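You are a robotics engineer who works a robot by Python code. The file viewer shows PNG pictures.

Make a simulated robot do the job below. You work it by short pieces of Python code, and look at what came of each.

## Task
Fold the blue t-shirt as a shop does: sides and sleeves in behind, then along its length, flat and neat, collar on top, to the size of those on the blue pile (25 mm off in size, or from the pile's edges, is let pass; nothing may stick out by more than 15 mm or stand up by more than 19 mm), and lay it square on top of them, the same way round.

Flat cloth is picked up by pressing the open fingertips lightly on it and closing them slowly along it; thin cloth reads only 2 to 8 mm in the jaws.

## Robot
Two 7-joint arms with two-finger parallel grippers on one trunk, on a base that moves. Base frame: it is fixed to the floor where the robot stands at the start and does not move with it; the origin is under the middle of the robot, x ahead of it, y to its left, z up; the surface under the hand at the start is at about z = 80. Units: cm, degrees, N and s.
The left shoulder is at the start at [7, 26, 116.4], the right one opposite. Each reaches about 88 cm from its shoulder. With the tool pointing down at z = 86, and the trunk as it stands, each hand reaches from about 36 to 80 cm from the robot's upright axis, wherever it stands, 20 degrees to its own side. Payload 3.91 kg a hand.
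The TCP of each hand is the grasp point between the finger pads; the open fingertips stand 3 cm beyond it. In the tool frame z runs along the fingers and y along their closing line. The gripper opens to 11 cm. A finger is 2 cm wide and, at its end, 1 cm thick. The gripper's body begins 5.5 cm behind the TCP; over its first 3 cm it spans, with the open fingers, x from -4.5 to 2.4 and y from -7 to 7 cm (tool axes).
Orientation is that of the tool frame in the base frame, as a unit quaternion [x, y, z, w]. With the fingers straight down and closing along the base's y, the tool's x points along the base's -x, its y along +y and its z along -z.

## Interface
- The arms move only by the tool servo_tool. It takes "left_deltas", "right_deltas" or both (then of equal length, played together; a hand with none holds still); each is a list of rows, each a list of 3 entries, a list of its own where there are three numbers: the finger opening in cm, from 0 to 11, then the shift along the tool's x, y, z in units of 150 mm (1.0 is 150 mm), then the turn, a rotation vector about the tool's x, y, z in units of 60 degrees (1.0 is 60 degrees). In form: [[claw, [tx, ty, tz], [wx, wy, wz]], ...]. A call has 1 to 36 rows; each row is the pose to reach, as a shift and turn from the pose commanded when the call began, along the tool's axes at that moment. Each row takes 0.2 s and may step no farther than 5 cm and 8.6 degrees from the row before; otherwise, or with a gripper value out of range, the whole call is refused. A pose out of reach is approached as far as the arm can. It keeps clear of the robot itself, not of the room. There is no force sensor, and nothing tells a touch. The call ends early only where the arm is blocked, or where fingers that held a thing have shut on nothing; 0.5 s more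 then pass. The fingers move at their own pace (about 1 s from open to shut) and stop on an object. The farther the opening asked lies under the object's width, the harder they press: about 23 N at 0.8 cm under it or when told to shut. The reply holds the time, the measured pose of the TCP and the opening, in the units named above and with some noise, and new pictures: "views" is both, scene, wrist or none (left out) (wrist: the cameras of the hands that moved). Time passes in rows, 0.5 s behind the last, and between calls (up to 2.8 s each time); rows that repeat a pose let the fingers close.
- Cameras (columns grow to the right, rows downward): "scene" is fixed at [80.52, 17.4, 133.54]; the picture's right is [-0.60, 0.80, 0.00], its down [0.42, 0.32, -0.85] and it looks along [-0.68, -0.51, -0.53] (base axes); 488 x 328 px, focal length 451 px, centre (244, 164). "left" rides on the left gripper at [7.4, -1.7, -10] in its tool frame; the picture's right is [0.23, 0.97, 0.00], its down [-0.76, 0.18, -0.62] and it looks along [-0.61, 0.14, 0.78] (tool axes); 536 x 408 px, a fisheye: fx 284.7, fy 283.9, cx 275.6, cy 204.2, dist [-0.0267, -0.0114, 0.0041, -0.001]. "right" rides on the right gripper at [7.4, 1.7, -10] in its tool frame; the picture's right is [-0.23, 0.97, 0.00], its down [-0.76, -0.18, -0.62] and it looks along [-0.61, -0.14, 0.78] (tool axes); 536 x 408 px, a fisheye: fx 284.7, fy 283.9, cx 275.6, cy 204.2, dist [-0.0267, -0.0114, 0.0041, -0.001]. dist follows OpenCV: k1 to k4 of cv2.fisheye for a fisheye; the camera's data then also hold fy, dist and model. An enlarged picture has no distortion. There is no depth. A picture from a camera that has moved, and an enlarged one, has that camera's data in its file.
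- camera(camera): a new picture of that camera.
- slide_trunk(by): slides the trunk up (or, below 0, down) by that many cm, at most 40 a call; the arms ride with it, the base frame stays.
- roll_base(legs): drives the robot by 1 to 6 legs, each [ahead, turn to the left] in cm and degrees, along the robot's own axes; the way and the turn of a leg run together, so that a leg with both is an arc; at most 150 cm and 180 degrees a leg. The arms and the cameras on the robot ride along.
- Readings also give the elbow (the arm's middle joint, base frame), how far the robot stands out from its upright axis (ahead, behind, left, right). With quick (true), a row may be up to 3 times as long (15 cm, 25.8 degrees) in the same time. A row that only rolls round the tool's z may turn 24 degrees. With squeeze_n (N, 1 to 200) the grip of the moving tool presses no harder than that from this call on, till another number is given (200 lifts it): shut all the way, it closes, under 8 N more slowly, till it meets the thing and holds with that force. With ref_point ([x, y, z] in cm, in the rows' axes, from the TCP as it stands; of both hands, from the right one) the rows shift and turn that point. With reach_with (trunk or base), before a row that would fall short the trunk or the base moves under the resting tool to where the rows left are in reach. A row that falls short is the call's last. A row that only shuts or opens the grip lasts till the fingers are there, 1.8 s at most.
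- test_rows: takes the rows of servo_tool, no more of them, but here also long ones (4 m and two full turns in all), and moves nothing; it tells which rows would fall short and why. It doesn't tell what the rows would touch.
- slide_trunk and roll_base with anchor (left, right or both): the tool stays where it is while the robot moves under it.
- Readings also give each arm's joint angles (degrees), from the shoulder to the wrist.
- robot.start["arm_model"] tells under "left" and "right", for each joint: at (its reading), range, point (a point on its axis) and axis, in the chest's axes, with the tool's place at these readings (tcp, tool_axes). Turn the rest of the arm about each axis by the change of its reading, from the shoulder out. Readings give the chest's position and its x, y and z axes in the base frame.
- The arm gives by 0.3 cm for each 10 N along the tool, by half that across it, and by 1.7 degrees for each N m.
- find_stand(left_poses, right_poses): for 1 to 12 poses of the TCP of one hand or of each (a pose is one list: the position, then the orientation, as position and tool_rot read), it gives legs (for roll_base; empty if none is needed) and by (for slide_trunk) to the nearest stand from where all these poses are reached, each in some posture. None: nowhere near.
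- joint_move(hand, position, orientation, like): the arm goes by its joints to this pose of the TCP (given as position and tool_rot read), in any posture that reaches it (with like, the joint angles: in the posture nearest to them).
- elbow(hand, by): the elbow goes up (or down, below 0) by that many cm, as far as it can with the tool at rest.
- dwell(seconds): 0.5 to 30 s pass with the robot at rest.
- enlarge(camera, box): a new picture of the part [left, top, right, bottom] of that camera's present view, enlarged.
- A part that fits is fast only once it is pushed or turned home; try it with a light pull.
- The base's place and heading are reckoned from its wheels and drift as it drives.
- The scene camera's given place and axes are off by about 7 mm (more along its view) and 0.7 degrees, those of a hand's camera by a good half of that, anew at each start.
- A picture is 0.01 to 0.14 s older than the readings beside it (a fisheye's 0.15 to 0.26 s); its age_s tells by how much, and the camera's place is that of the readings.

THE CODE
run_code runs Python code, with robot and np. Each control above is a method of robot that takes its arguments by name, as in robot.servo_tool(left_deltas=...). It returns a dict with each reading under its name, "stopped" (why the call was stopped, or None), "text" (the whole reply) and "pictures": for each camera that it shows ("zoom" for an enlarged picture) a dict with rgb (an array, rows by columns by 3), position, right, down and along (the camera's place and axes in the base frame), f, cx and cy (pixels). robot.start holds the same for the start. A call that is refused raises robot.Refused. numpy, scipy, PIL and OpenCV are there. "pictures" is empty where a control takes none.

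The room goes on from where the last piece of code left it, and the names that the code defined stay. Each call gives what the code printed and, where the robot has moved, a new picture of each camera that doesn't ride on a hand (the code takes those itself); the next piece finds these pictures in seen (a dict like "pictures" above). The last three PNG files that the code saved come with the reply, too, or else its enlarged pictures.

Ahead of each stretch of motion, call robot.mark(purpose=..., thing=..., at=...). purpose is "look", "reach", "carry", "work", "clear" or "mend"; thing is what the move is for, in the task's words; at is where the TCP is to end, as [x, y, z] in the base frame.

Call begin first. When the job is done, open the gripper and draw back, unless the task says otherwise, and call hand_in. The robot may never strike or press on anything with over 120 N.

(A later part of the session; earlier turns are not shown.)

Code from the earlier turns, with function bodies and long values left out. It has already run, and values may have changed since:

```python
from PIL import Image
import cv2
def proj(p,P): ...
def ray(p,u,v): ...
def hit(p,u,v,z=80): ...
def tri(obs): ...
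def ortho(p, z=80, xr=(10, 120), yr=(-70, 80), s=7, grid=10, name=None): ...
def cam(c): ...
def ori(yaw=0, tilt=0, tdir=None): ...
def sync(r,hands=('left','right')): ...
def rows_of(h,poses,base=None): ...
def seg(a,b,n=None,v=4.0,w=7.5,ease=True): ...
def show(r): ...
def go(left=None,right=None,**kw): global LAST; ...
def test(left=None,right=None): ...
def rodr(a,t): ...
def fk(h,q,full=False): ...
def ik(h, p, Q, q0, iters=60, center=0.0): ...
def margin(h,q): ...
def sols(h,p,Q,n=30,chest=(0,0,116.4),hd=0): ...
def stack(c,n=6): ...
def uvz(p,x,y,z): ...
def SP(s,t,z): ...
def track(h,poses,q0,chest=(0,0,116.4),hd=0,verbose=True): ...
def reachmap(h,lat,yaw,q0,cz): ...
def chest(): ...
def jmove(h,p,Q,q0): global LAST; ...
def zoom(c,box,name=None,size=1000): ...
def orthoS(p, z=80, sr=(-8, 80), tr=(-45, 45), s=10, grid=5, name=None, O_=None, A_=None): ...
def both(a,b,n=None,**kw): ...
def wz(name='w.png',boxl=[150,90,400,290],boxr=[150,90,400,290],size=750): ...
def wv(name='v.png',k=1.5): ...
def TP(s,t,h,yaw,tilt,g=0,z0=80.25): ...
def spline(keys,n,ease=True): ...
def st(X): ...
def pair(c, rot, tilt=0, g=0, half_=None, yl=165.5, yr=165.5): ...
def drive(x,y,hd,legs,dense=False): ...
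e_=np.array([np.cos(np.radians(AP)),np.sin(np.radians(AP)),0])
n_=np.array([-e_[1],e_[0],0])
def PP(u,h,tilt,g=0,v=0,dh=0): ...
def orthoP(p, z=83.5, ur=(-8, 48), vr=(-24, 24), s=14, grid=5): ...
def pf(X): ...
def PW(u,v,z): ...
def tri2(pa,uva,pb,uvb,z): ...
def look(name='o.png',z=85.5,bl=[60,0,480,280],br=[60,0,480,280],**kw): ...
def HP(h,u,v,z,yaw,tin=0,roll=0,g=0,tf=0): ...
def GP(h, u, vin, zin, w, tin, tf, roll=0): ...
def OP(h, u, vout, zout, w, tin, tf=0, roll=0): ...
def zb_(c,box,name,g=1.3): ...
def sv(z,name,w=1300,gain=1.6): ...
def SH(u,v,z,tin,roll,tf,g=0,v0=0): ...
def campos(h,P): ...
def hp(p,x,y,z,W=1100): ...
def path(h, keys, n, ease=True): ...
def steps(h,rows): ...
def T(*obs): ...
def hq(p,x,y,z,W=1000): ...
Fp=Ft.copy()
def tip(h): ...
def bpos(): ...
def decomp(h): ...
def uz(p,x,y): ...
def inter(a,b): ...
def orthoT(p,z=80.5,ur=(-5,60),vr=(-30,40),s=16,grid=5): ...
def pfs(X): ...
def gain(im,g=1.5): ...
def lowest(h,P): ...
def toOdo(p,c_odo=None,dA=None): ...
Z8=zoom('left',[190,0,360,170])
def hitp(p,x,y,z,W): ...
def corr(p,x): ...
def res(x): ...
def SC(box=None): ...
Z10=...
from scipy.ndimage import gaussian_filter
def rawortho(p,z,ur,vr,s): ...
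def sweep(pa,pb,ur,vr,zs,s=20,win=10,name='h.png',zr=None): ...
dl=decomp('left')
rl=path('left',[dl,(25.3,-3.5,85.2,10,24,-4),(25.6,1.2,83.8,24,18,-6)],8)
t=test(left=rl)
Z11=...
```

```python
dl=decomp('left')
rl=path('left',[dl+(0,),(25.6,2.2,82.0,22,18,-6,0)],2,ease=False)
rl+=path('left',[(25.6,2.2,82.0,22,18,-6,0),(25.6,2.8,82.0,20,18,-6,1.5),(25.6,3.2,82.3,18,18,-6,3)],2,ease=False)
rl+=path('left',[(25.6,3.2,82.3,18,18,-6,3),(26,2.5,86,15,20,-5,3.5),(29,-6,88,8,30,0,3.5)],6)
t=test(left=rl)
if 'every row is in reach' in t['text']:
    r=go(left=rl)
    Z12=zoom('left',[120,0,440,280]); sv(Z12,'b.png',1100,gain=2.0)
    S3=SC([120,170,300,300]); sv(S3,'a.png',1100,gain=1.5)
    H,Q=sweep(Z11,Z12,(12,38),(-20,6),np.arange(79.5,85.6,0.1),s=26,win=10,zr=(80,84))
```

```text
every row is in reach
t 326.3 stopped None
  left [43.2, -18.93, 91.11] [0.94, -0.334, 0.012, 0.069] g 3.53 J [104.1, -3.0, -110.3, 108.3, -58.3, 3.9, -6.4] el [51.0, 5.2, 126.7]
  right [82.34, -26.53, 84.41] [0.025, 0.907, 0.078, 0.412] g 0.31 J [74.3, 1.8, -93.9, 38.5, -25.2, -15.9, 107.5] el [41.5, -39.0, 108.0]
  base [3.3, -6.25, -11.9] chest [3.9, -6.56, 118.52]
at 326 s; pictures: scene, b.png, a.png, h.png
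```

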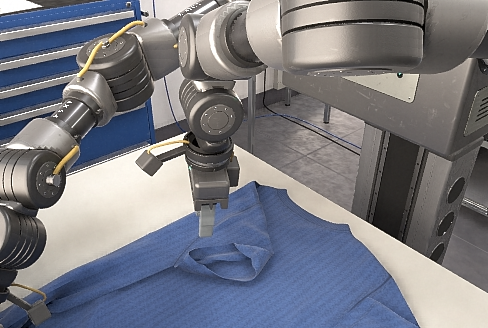

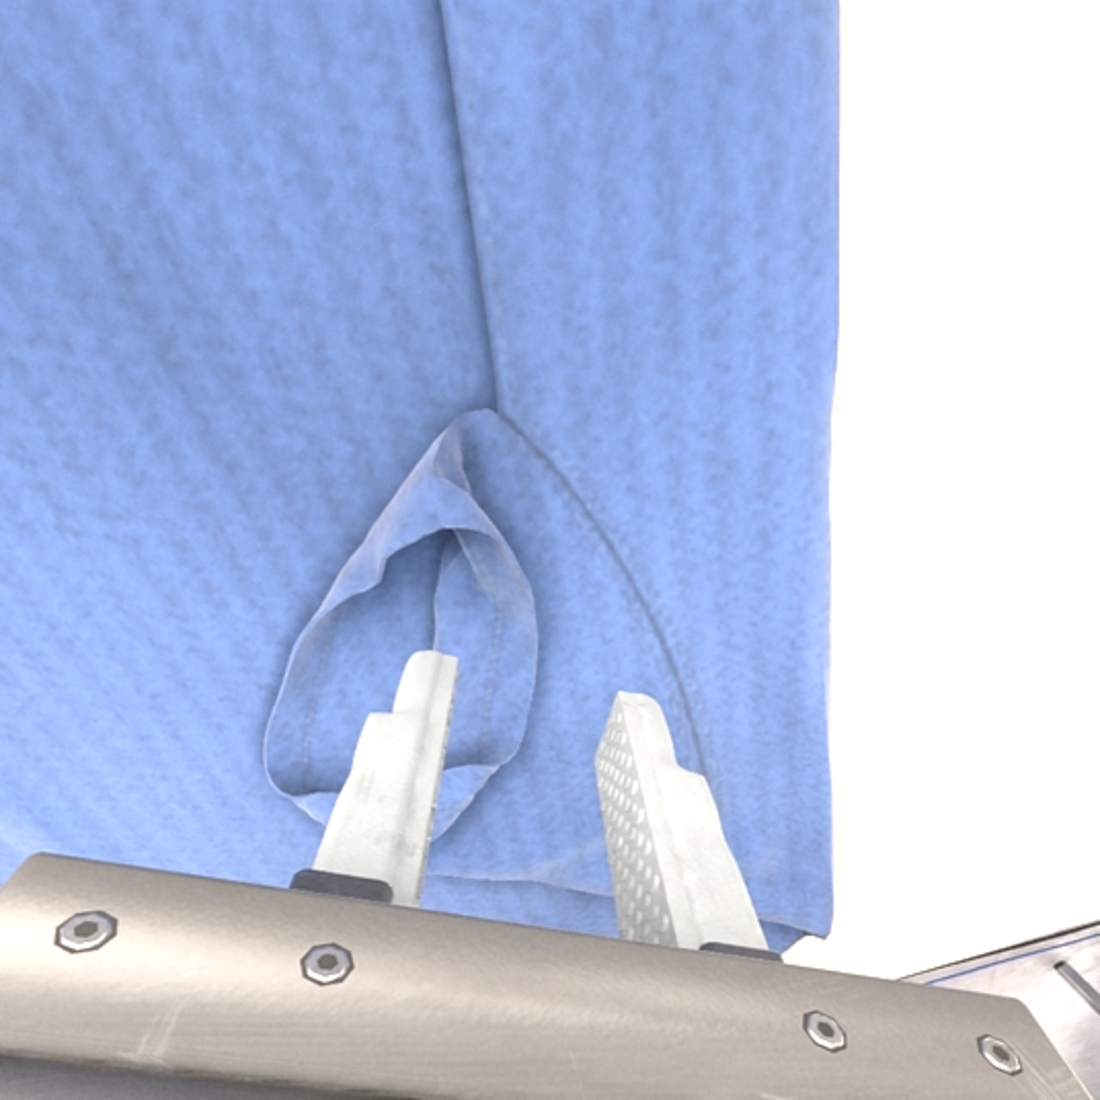

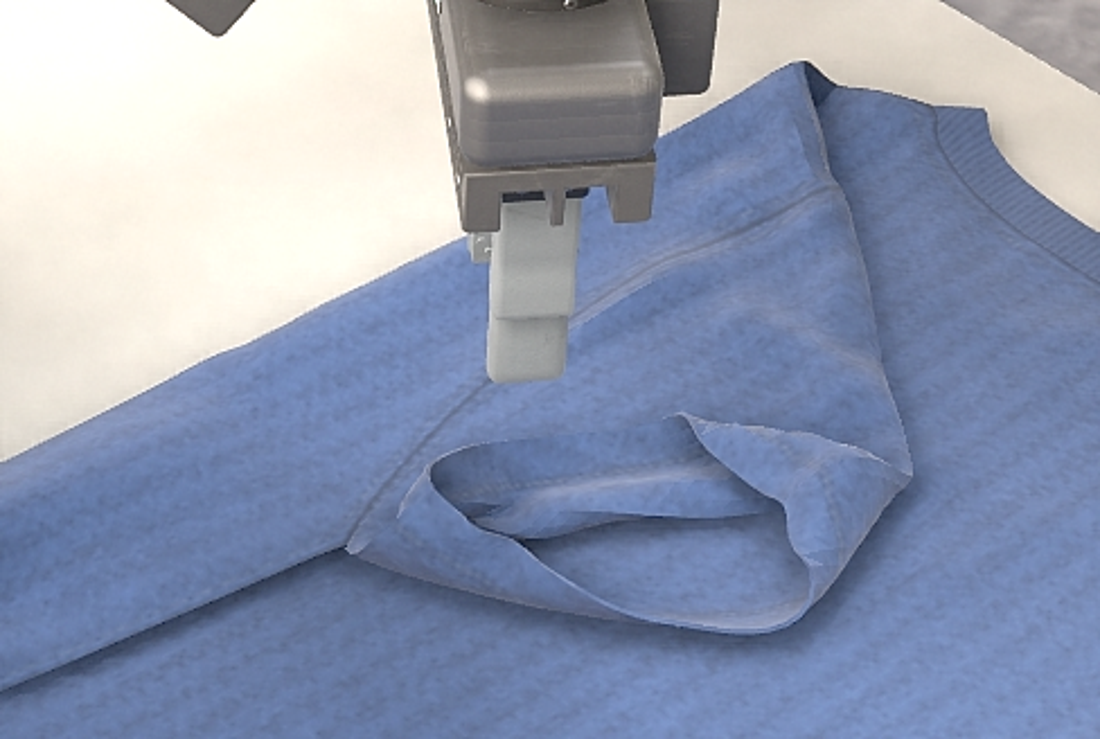

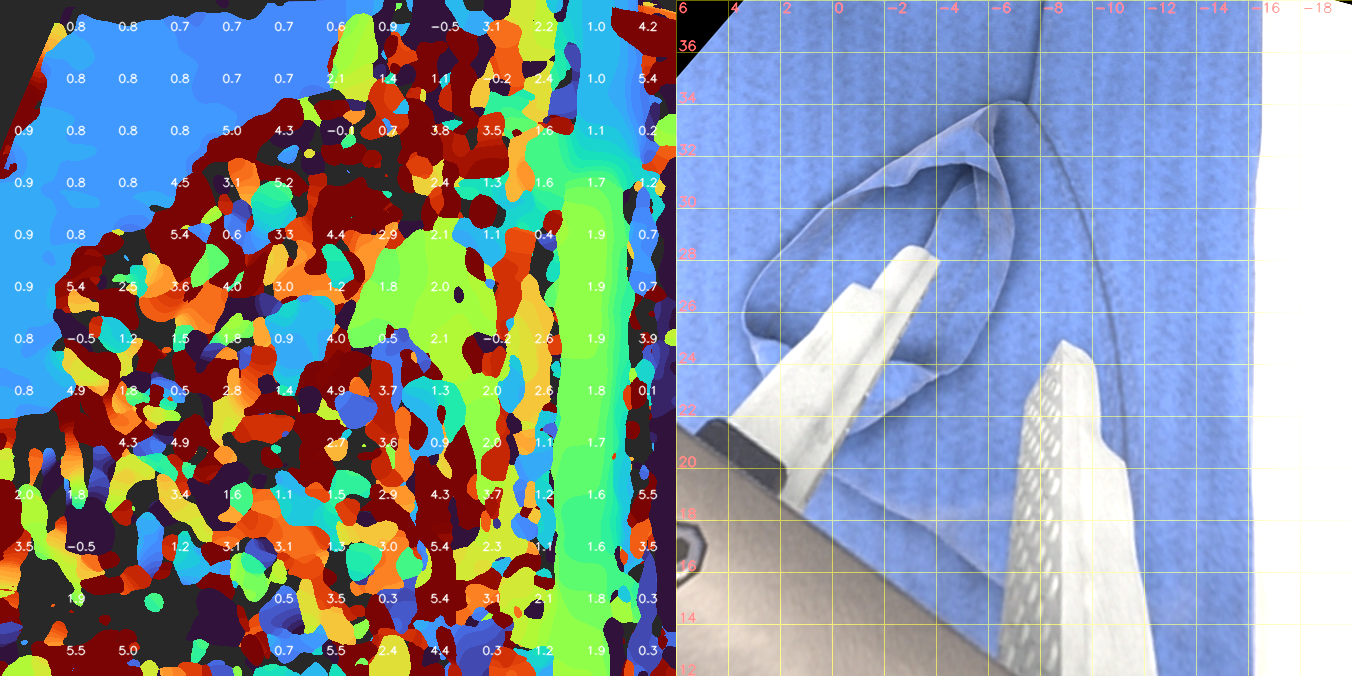

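```python
print(T((S3,682,413,1100),(Z12,500,765,1100)),T((S3,432,465,1100),(Z12,470,528,1100)),T((S3,560,432,1100),(Z12,537,640,1100)))
print('armpit',T((S3,348,547,1100),(Z12,495,412,1100)),'low lip',T((S3,780,632,1100),(Z12,265,750,1100)))
Image.fromarray(np.hstack([gain(orthoP(zoom('left',[200,0,500,290]),z=80.8,ur=(0,60),vr=(-24,12),s=16),1.7),gain(orthoP(SC([0,150,320,328]),z=80.8,ur=(0,60),vr=(-24,12),s=16),1.3)])).save('o.png')
```

```text
(array([24. , -4.3, 82.4]), array([[ 1. , -1. ],
       [-0.3, -1.3]])) (array([32. , -6. , 83.8]), array([[ 1.3, -0.5],
       [ 0. , -1.9]])) (array([27.2, -6.7, 81.5]), array([[-3.1,  2.1],
       [ 0.3,  3.9]]))
armpit (array([33.9, -7.6, 80.5]), array([[ 2.4, -0.5],
       [ 0.4, -3.3]])) low lip (array([26.8,  3.3, 81. ]), array([[ 1.6, -1.3],
       [-0.4, -1.8]]))
at 326 s; pictures: o.png
```

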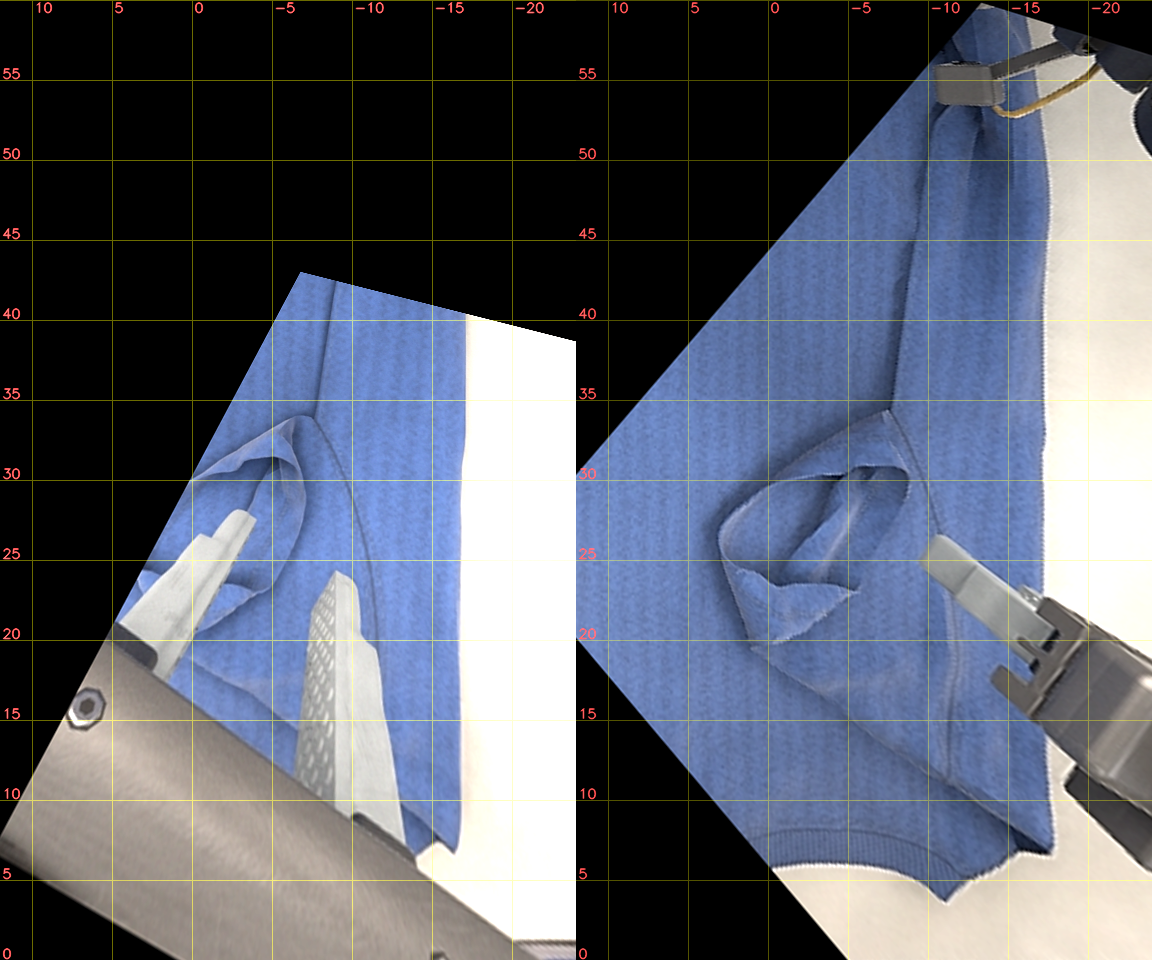

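```python
dl=decomp('left')
rl=path('left',[dl+(3.5,),(24.3,-3.2,85,2,62,-3,4),(23.3,-2.7,81.5,0,70,-3,4)],7)
rl+=path('left',[(23.3,-2.7,81.5,0,70,-3,4),(23.3,-2.7,81.5,0,70,-3,0.3)],4,ease=False)
rl+=[(rl[-1][0],rl[-1][1],0)]
print(steps('left',rl))
t=test(left=rl)
if 'every row is in reach' in t['text']:
    r=go(left=rl)
    if r['left_grip_width']>0.1:
        r=go(left=path('left',[(23.3,-2.7,81.5,0,70,-3),(22.8,-0.8,85,8,68,-4),(22.6,3,85.3,20,66,-5),(22.8,5.6,83,32,64,-6)],9))
    Z13=zoom('left',[120,0,480,290]); sv(Z13,'b.png',1000,gain=2.0)
    S3=SC([120,170,330,320]); sv(S3,'a.png',1100,gain=1.5)
```

```text
(np.float64(2.45), np.float64(6.66))
every row is in reach
t 329.9 stopped None
  left [38.21, -15.17, 84.57] [0.769, -0.638, -0.024, 0.013] g 0.24 J [100.5, -9.1, -118.6, 112.5, -56.6, 1.3, -39.1] el [50.1, 1.6, 123.6]
  right [82.34, -26.53, 84.41] [0.025, 0.907, 0.078, 0.412] g 0.31 J [74.4, 1.9, -93.8, 38.8, -25.4, -16.1, 107.6] el [41.5, -39.1, 108.0]
  base [3.3, -6.25, -11.9] chest [3.89, -6.58, 118.33]
t 332.1 stopped None
  left [39.45, -5.32, 85.61] [0.778, -0.563, 0.083, 0.267] g 0.24 J [88.5, 32.8, -117.1, 131.7, -35.5, -15.5, -64.6] el [52.3, 28.5, 116.5]
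  right [82.34, -26.46, 84.43] [0.025, 0.907, 0.078, 0.412] g 0.31 J [74.0, 1.6, -94.0, 37.9, -24.9, -15.6, 107.3] el [41.5, -38.8, 108.2]
  base [3.3, -6.25, -11.9] chest [3.9, -6.48, 118.8]
at 333 s; pictures: scene, b.png, a.png
```

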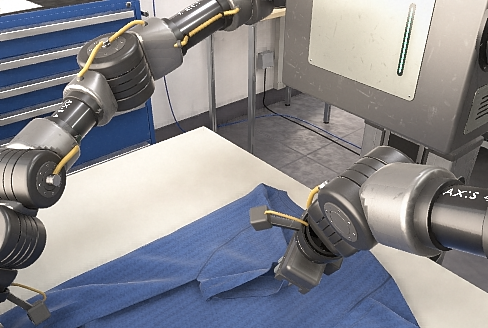

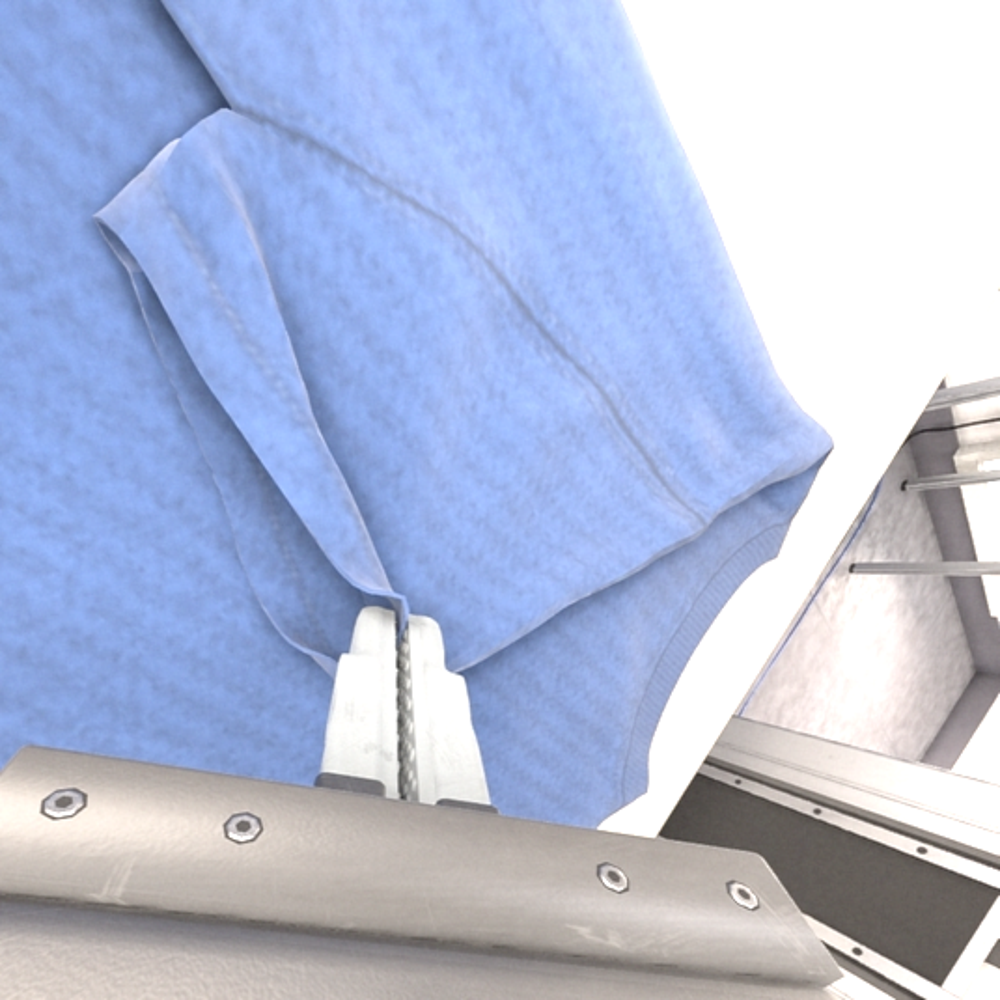

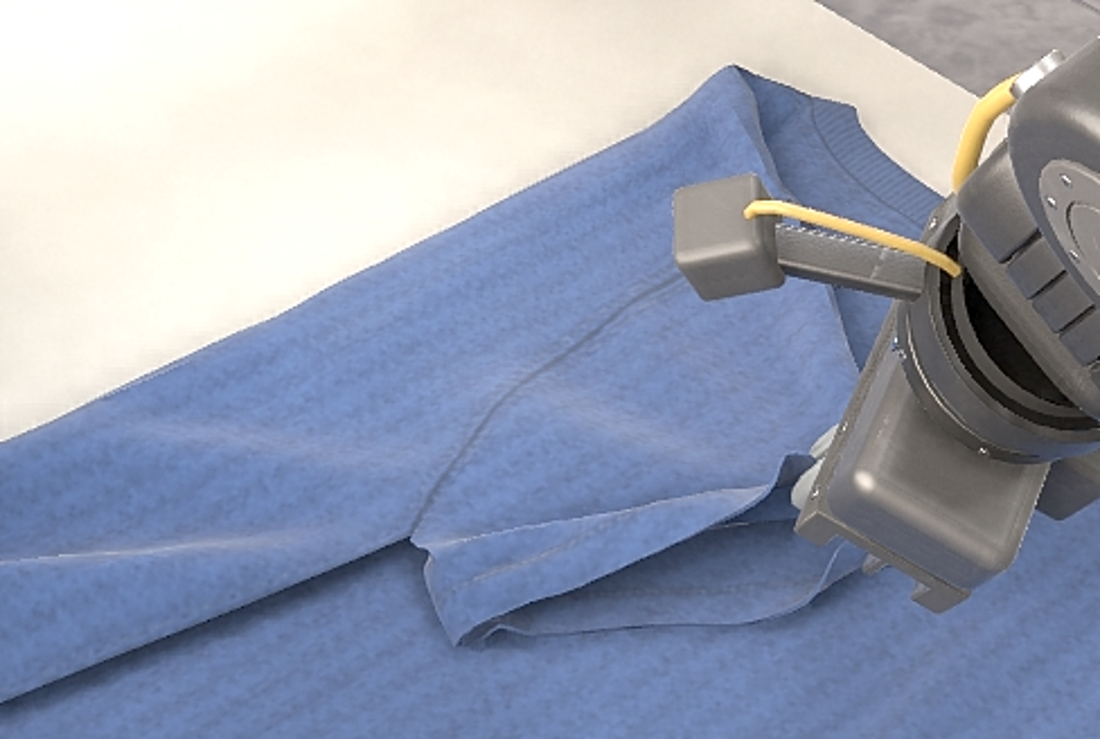

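```python
Image.fromarray(np.hstack([gain(orthoP(zoom('left',[120,0,480,290]),z=80.8,ur=(0,60),vr=(-24,12),s=16),1.7),gain(orthoP(SC([0,150,350,328]),z=80.8,ur=(0,60),vr=(-24,12),s=16),1.3)])).save('o.png')
wv()
```

```text
at 336 s; pictures: o.png, v.png
```

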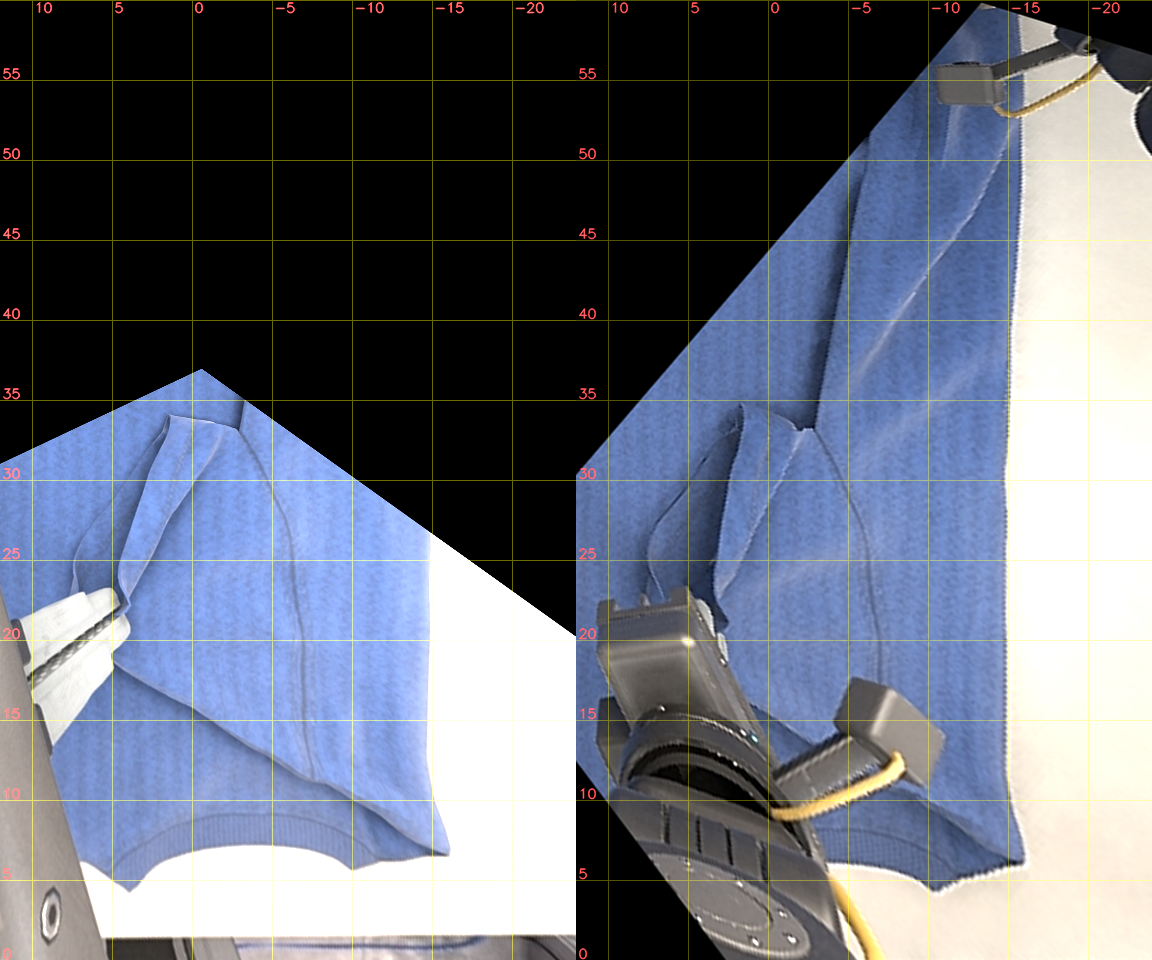

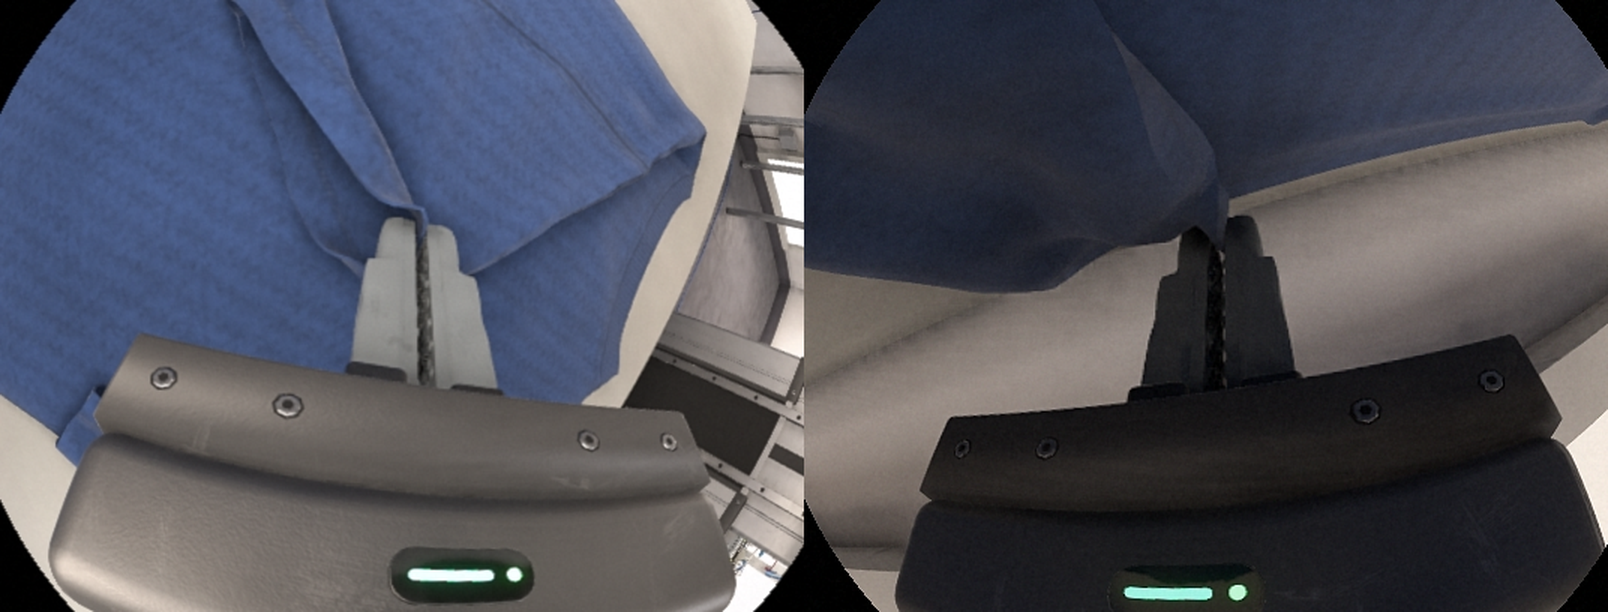

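```python
dl=decomp('left')
rl=path('left',[dl,(22.8,1.5,88,28,64,-6),(22.6,-4,92.5,20,64,-6),(22.6,-8,94,15,64,-6)],8)
rl+=path('left',[(22.6,-8,94,15,64,-6),(22.7,-4,91,20,64,-6),(22.8,0,86,26,64,-6),(22.8,1.2,82.8,30,64,-6)],9)
print(steps('left',rl))
t=test(left=rl)
if 'every row is in reach' in t['text']:
    robot.mark(purpose='mend',thing='blue t-shirt (set the right fold back on its line)',at=list(map(float,rl[-1][0])))
    r=go(left=rl)
    Image.fromarray(np.hstack([gain(orthoP(zoom('left',[120,0,480,290]),z=80.8,ur=(0,60),vr=(-24,12),s=16),1.7),gain(orthoP(SC([0,150,350,328]),z=80.8,ur=(0,60),vr=(-24,12),s=16),1.3)])).save('o.png')
    S3=SC([0,150,350,328]); sv(S3,'a.png',1200,gain=1.5)
```

```text
(np.float64(2.74), np.float64(3.05))
every row is in reach
t 341.3 stopped None
  left [38.71, -9.73, 85.51] [0.781, -0.566, 0.073, 0.253] g 0.24 J [90.7, 22.9, -116.9, 129.0, -36.6, -16.0, -56.2] el [53.7, 22.1, 117.4]
  right [82.36, -26.46, 84.38] [0.024, 0.907, 0.079, 0.412] g 0.31 J [74.7, 1.9, -94.5, 38.9, -25.3, -15.9, 108.4] el [41.6, -39.1, 108.1]
  base [3.3, -6.25, -11.9] chest [3.94, -6.5, 118.31]
at 341 s; pictures: scene, o.png, a.png
```

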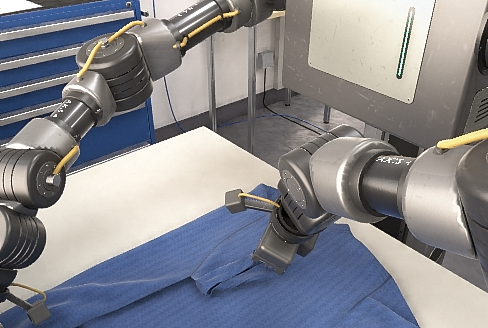

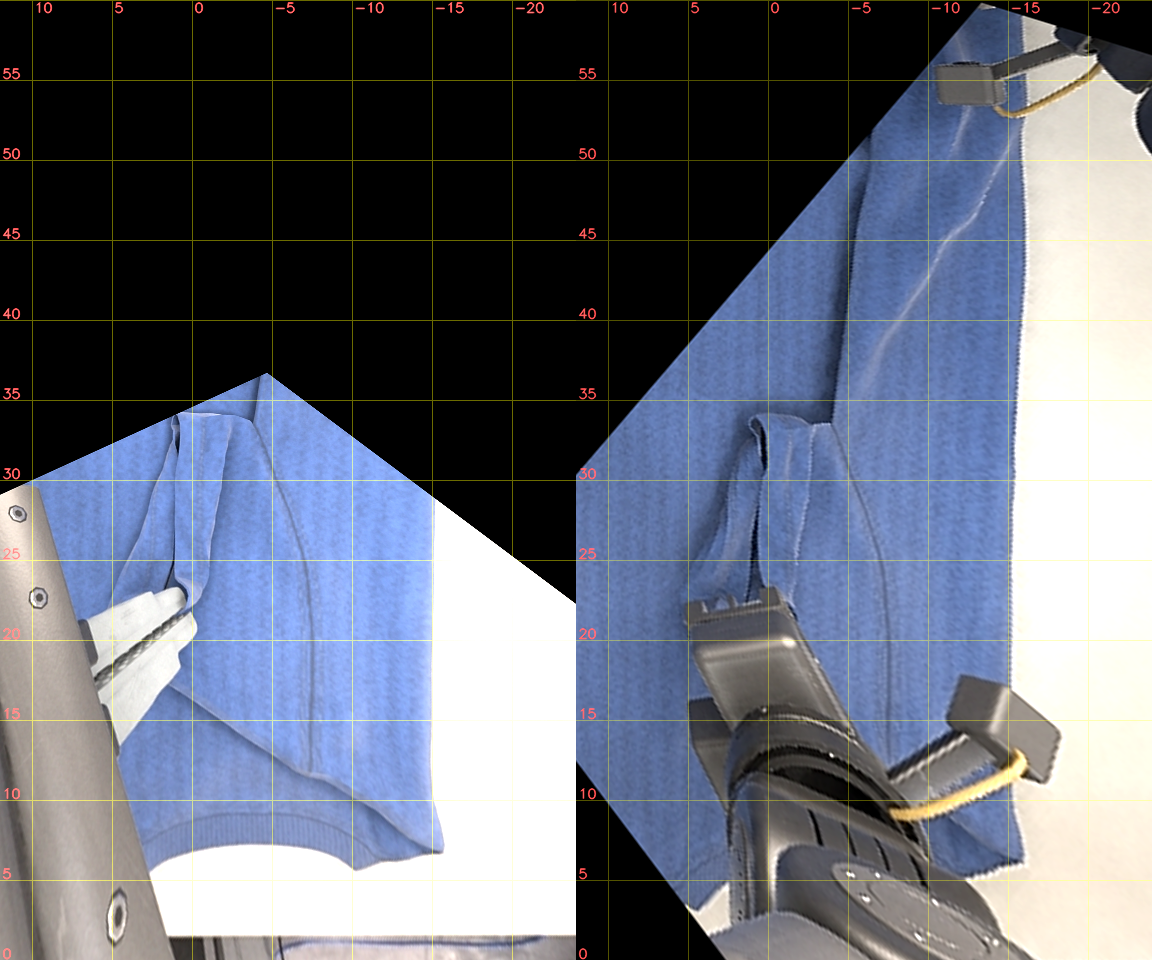

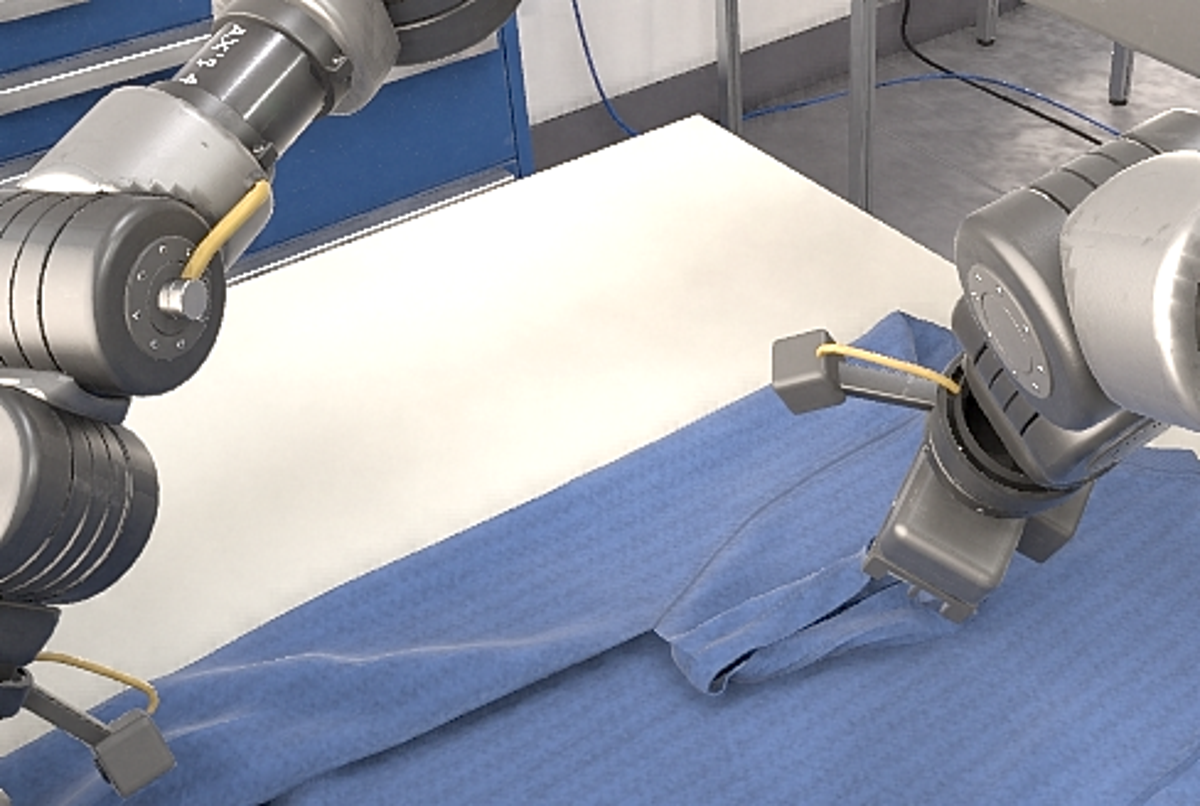

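```python
dl=decomp('left'); dr=decomp('right')
rl=path('left',[dl,(22.8,0,90,30,60,-6),(22.6,-6,97,30,55,-6),(22.6,-13,99.8,30,50,-6),(22.6,-18.5,98.6,30,50,-6)],12)
rr=path('right',[dr,(71,-6.6,82.8,26,0,48)],12)
print(steps('left',rl))
t=test(left=rl,right=rr)
if 'every row is in reach' in t['text']:
    r=go(left=rl,right=rr)
    wv()
    S3=SC([0,100,350,328]); sv(S3,'a.png',1200,gain=1.5)
    Image.fromarray(gain(orthoP(S3,z=80.4,ur=(0,60),vr=(-24,12),s=16),1.3)).save('o.png')
```

```text
(np.float64(3.0), np.float64(2.39))
every row is in reach
t 344.3 stopped None
  left [35.25, -29.21, 101.28] [0.845, -0.465, 0.043, 0.262] g 0.24 J [110.2, -5.0, -101.1, 111.3, -41.7, 2.8, -14.8] el [49.3, 4.1, 130.9]
  right [82.3, -27.73, 84.66] [-0.02, 0.895, 0.172, 0.411] g 0.3 J [73.4, 5.5, -93.0, 36.7, -21.4, 0.1, 103.5] el [40.9, -41.4, 107.5]
  base [3.3, -6.25, -11.9] chest [3.9, -6.57, 118.51]
at 345 s; pictures: scene, v.png, a.png, o.png
```

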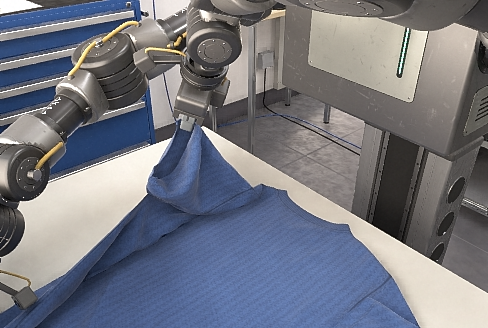

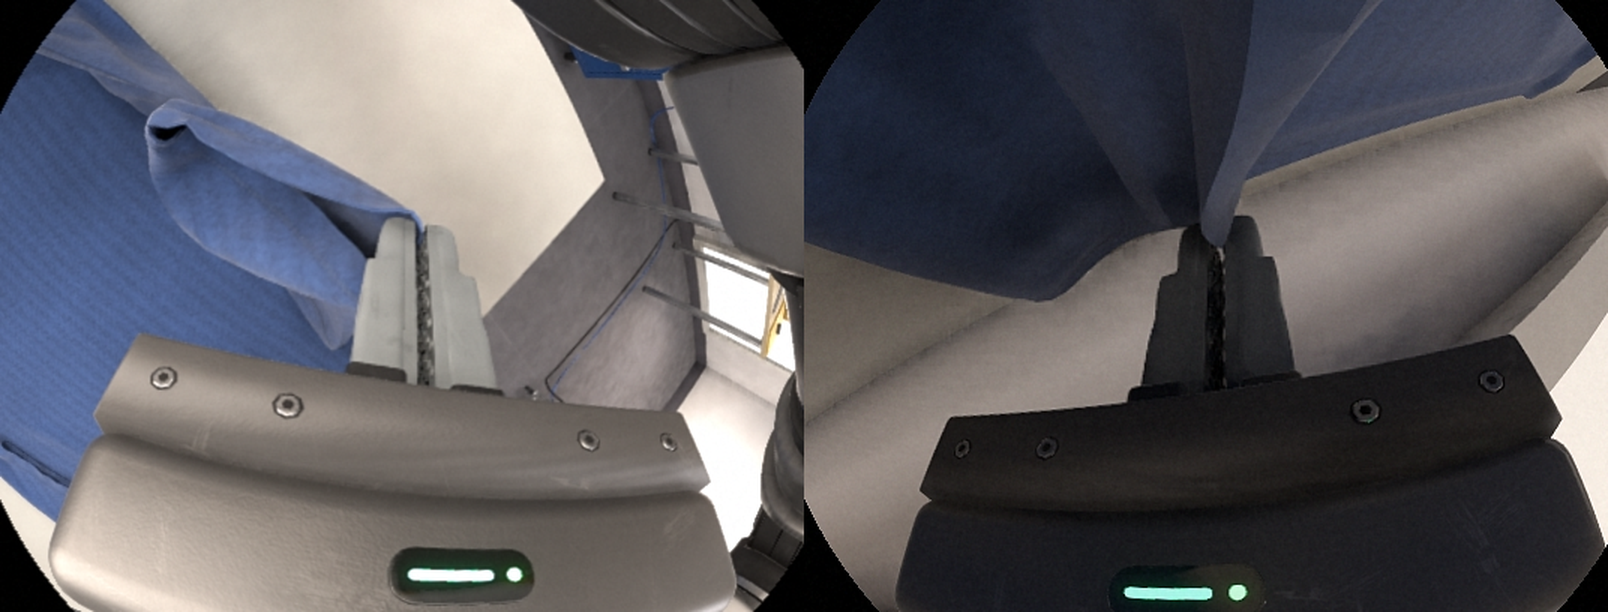

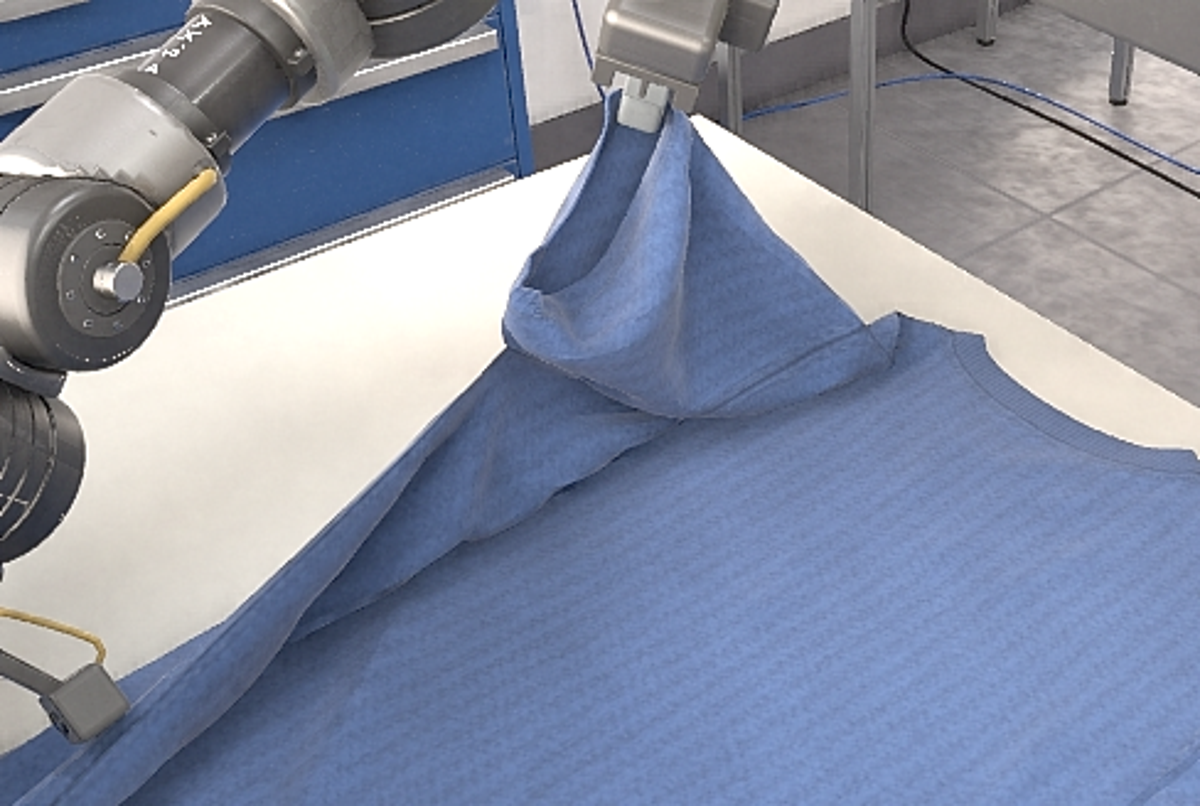

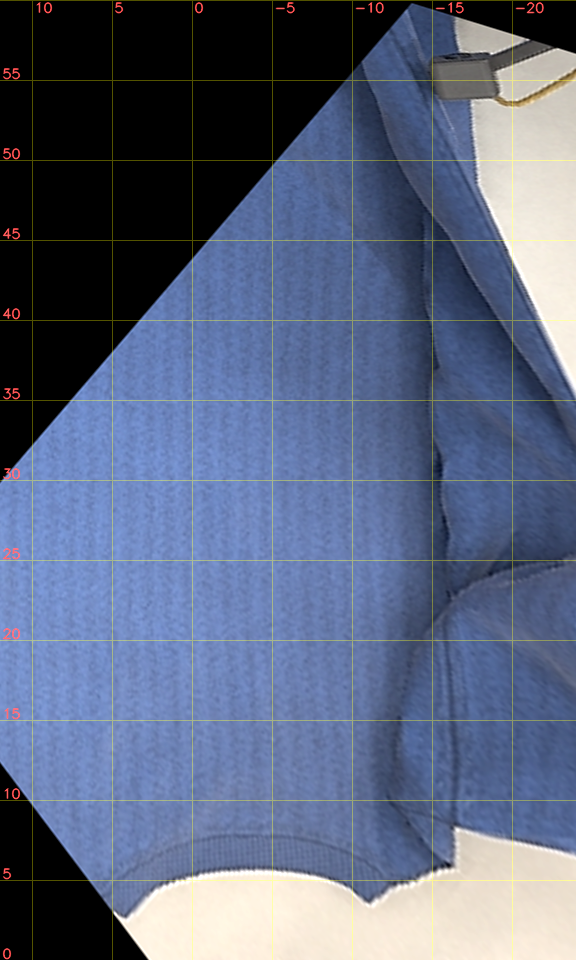

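```python
dl=decomp('left'); dr=decomp('right')
rl=path('left',[dl,(22.6,-12.1,98.0,30,52,-6),(22.6,-6.4,95.2,30,56,-6),(22.7,-1.9,90.7,30,60,-6),(22.8,1.2,82.9,30,64,-6)],12)
rr=path('right',[dr,(71,-6.8,82.5,16,0,48)],12)
t=test(left=rl,right=rr)
if 'every row is in reach' in t['text']:
    r=go(left=rl,right=rr)
    Image.fromarray(np.hstack([gain(orthoP(zoom('left',[120,0,480,290]),z=80.8,ur=(0,60),vr=(-24,12),s=16),1.7),gain(orthoP(SC([0,150,350,328]),z=80.8,ur=(0,60),vr=(-24,12),s=16),1.3)])).save('o.png')
    S3=SC([0,150,350,328]); sv(S3,'a.png',1200,gain=1.5)
```

```text
every row is in reach
t 348.3 stopped None
  left [38.66, -9.77, 85.55] [0.782, -0.565, 0.074, 0.253] g 0.24 J [91.1, 22.7, -117.7, 129.2, -35.8, -16.4, -56.0] el [53.7, 22.0, 117.6]
  right [82.28, -27.43, 84.5] [0.017, 0.905, 0.095, 0.414] g 0.3 J [74.2, 4.0, -93.2, 40.1, -24.3, -13.6, 106.5] el [41.3, -40.4, 107.8]
  base [3.3, -6.25, -11.9] chest [3.9, -6.55, 118.36]
at 349 s; pictures: scene, o.png, a.png
```

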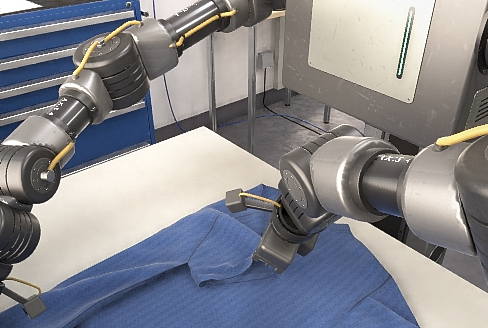

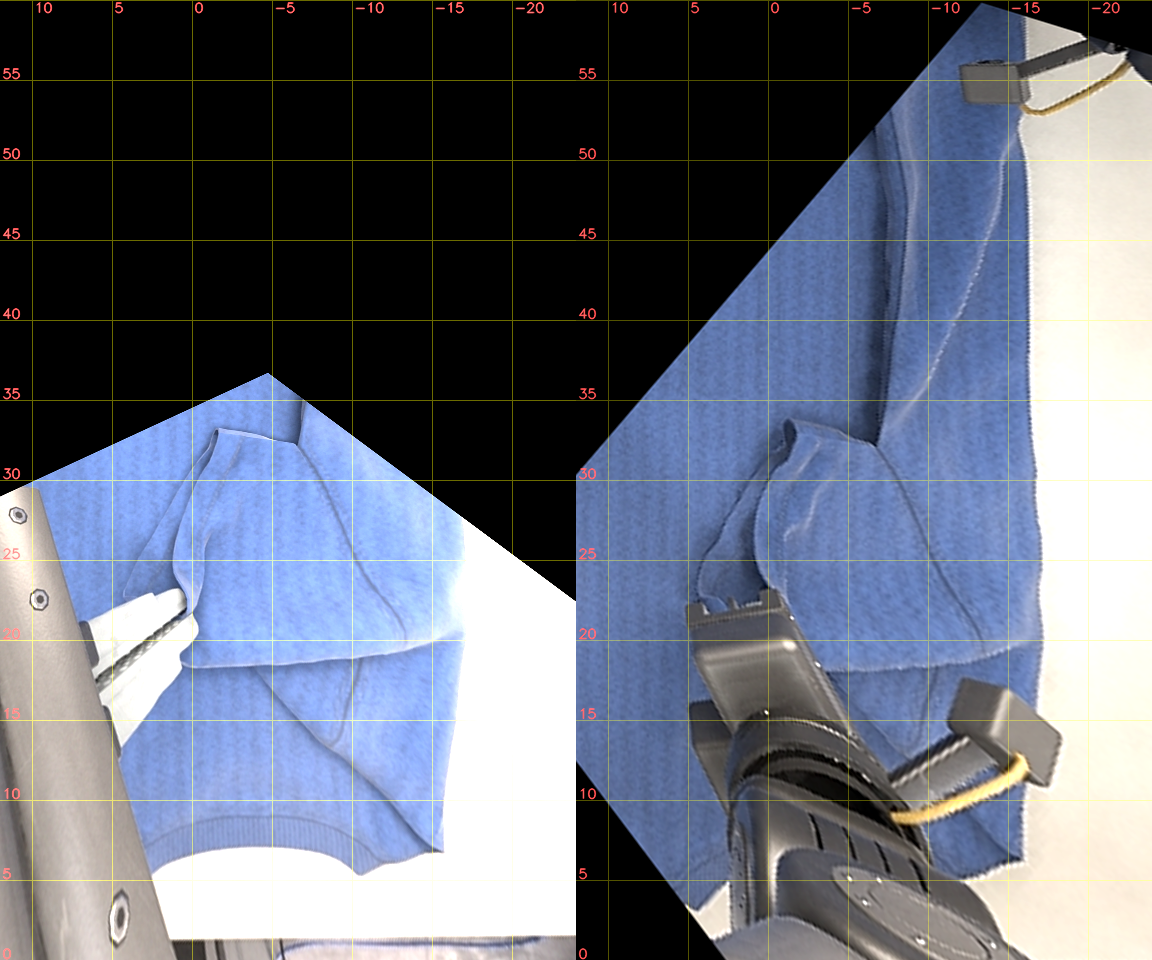

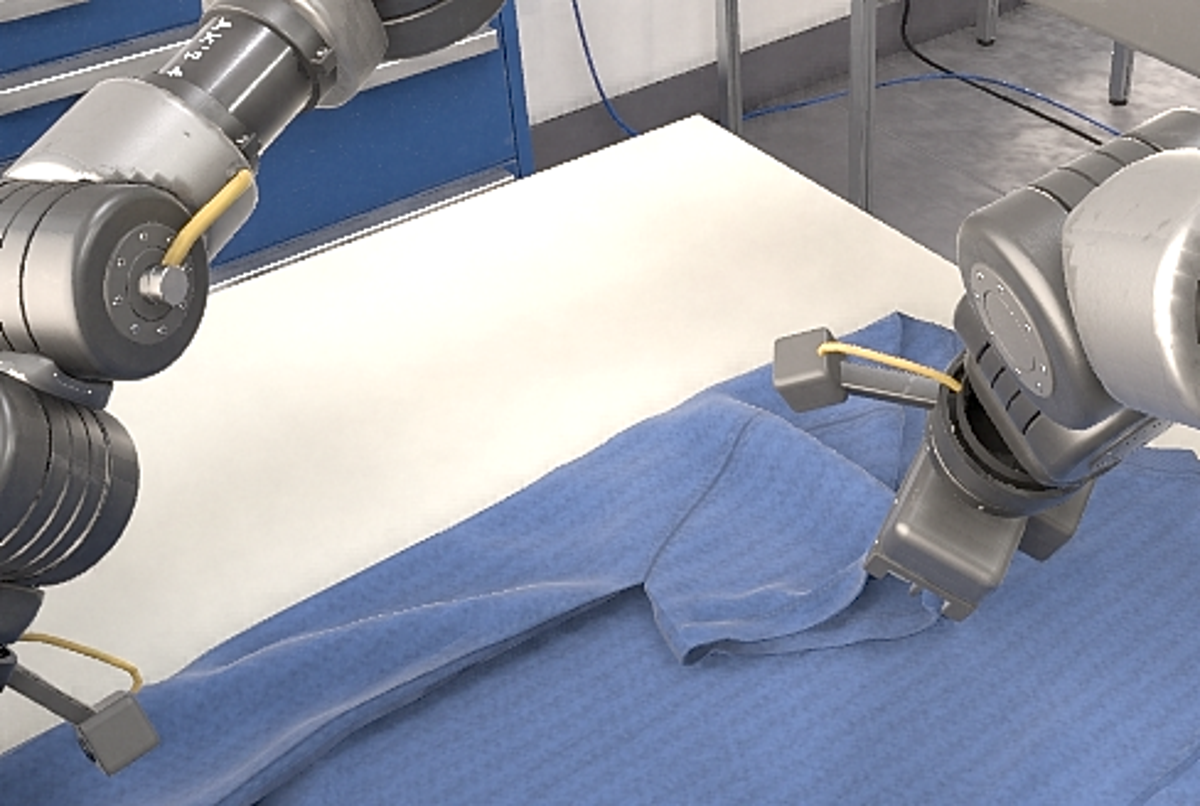

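```python
dl=decomp('left')
rl=path('left',[dl,(24.2,1.2,87,30,62,-6),(24.2,2.6,85,30,62,-6),(23.8,3.0,82.9,30,62,-6)],7)
r=go(left=rl)
Image.fromarray(np.hstack([gain(orthoP(zoom('left',[120,0,480,290]),z=80.8,ur=(0,60),vr=(-24,12),s=16),1.7),gain(orthoP(SC([0,150,350,328]),z=80.8,ur=(0,60),vr=(-24,12),s=16),1.3)])).save('o.png')
S3=SC([120,170,330,320]); sv(S3,'a.png',1100,gain=1.5)
```

```text
t 350.4 stopped None
  left [39.93, -8.19, 85.54] [0.792, -0.55, 0.072, 0.255] g 0.24 J [91.2, 26.2, -118.3, 128.7, -35.2, -14.6, -57.5] el [53.4, 24.29, 117.8]
  right [82.21, -27.48, 84.48] [0.017, 0.905, 0.096, 0.414] g 0.3 J [74.0, 4.0, -93.3, 40.2, -24.2, -13.6, 106.4] el [41.2, -40.4, 107.9]
  base [3.3, -6.25, -11.9] chest [3.9, -6.57, 118.52]
at 351 s; pictures: scene, o.png, a.png
```

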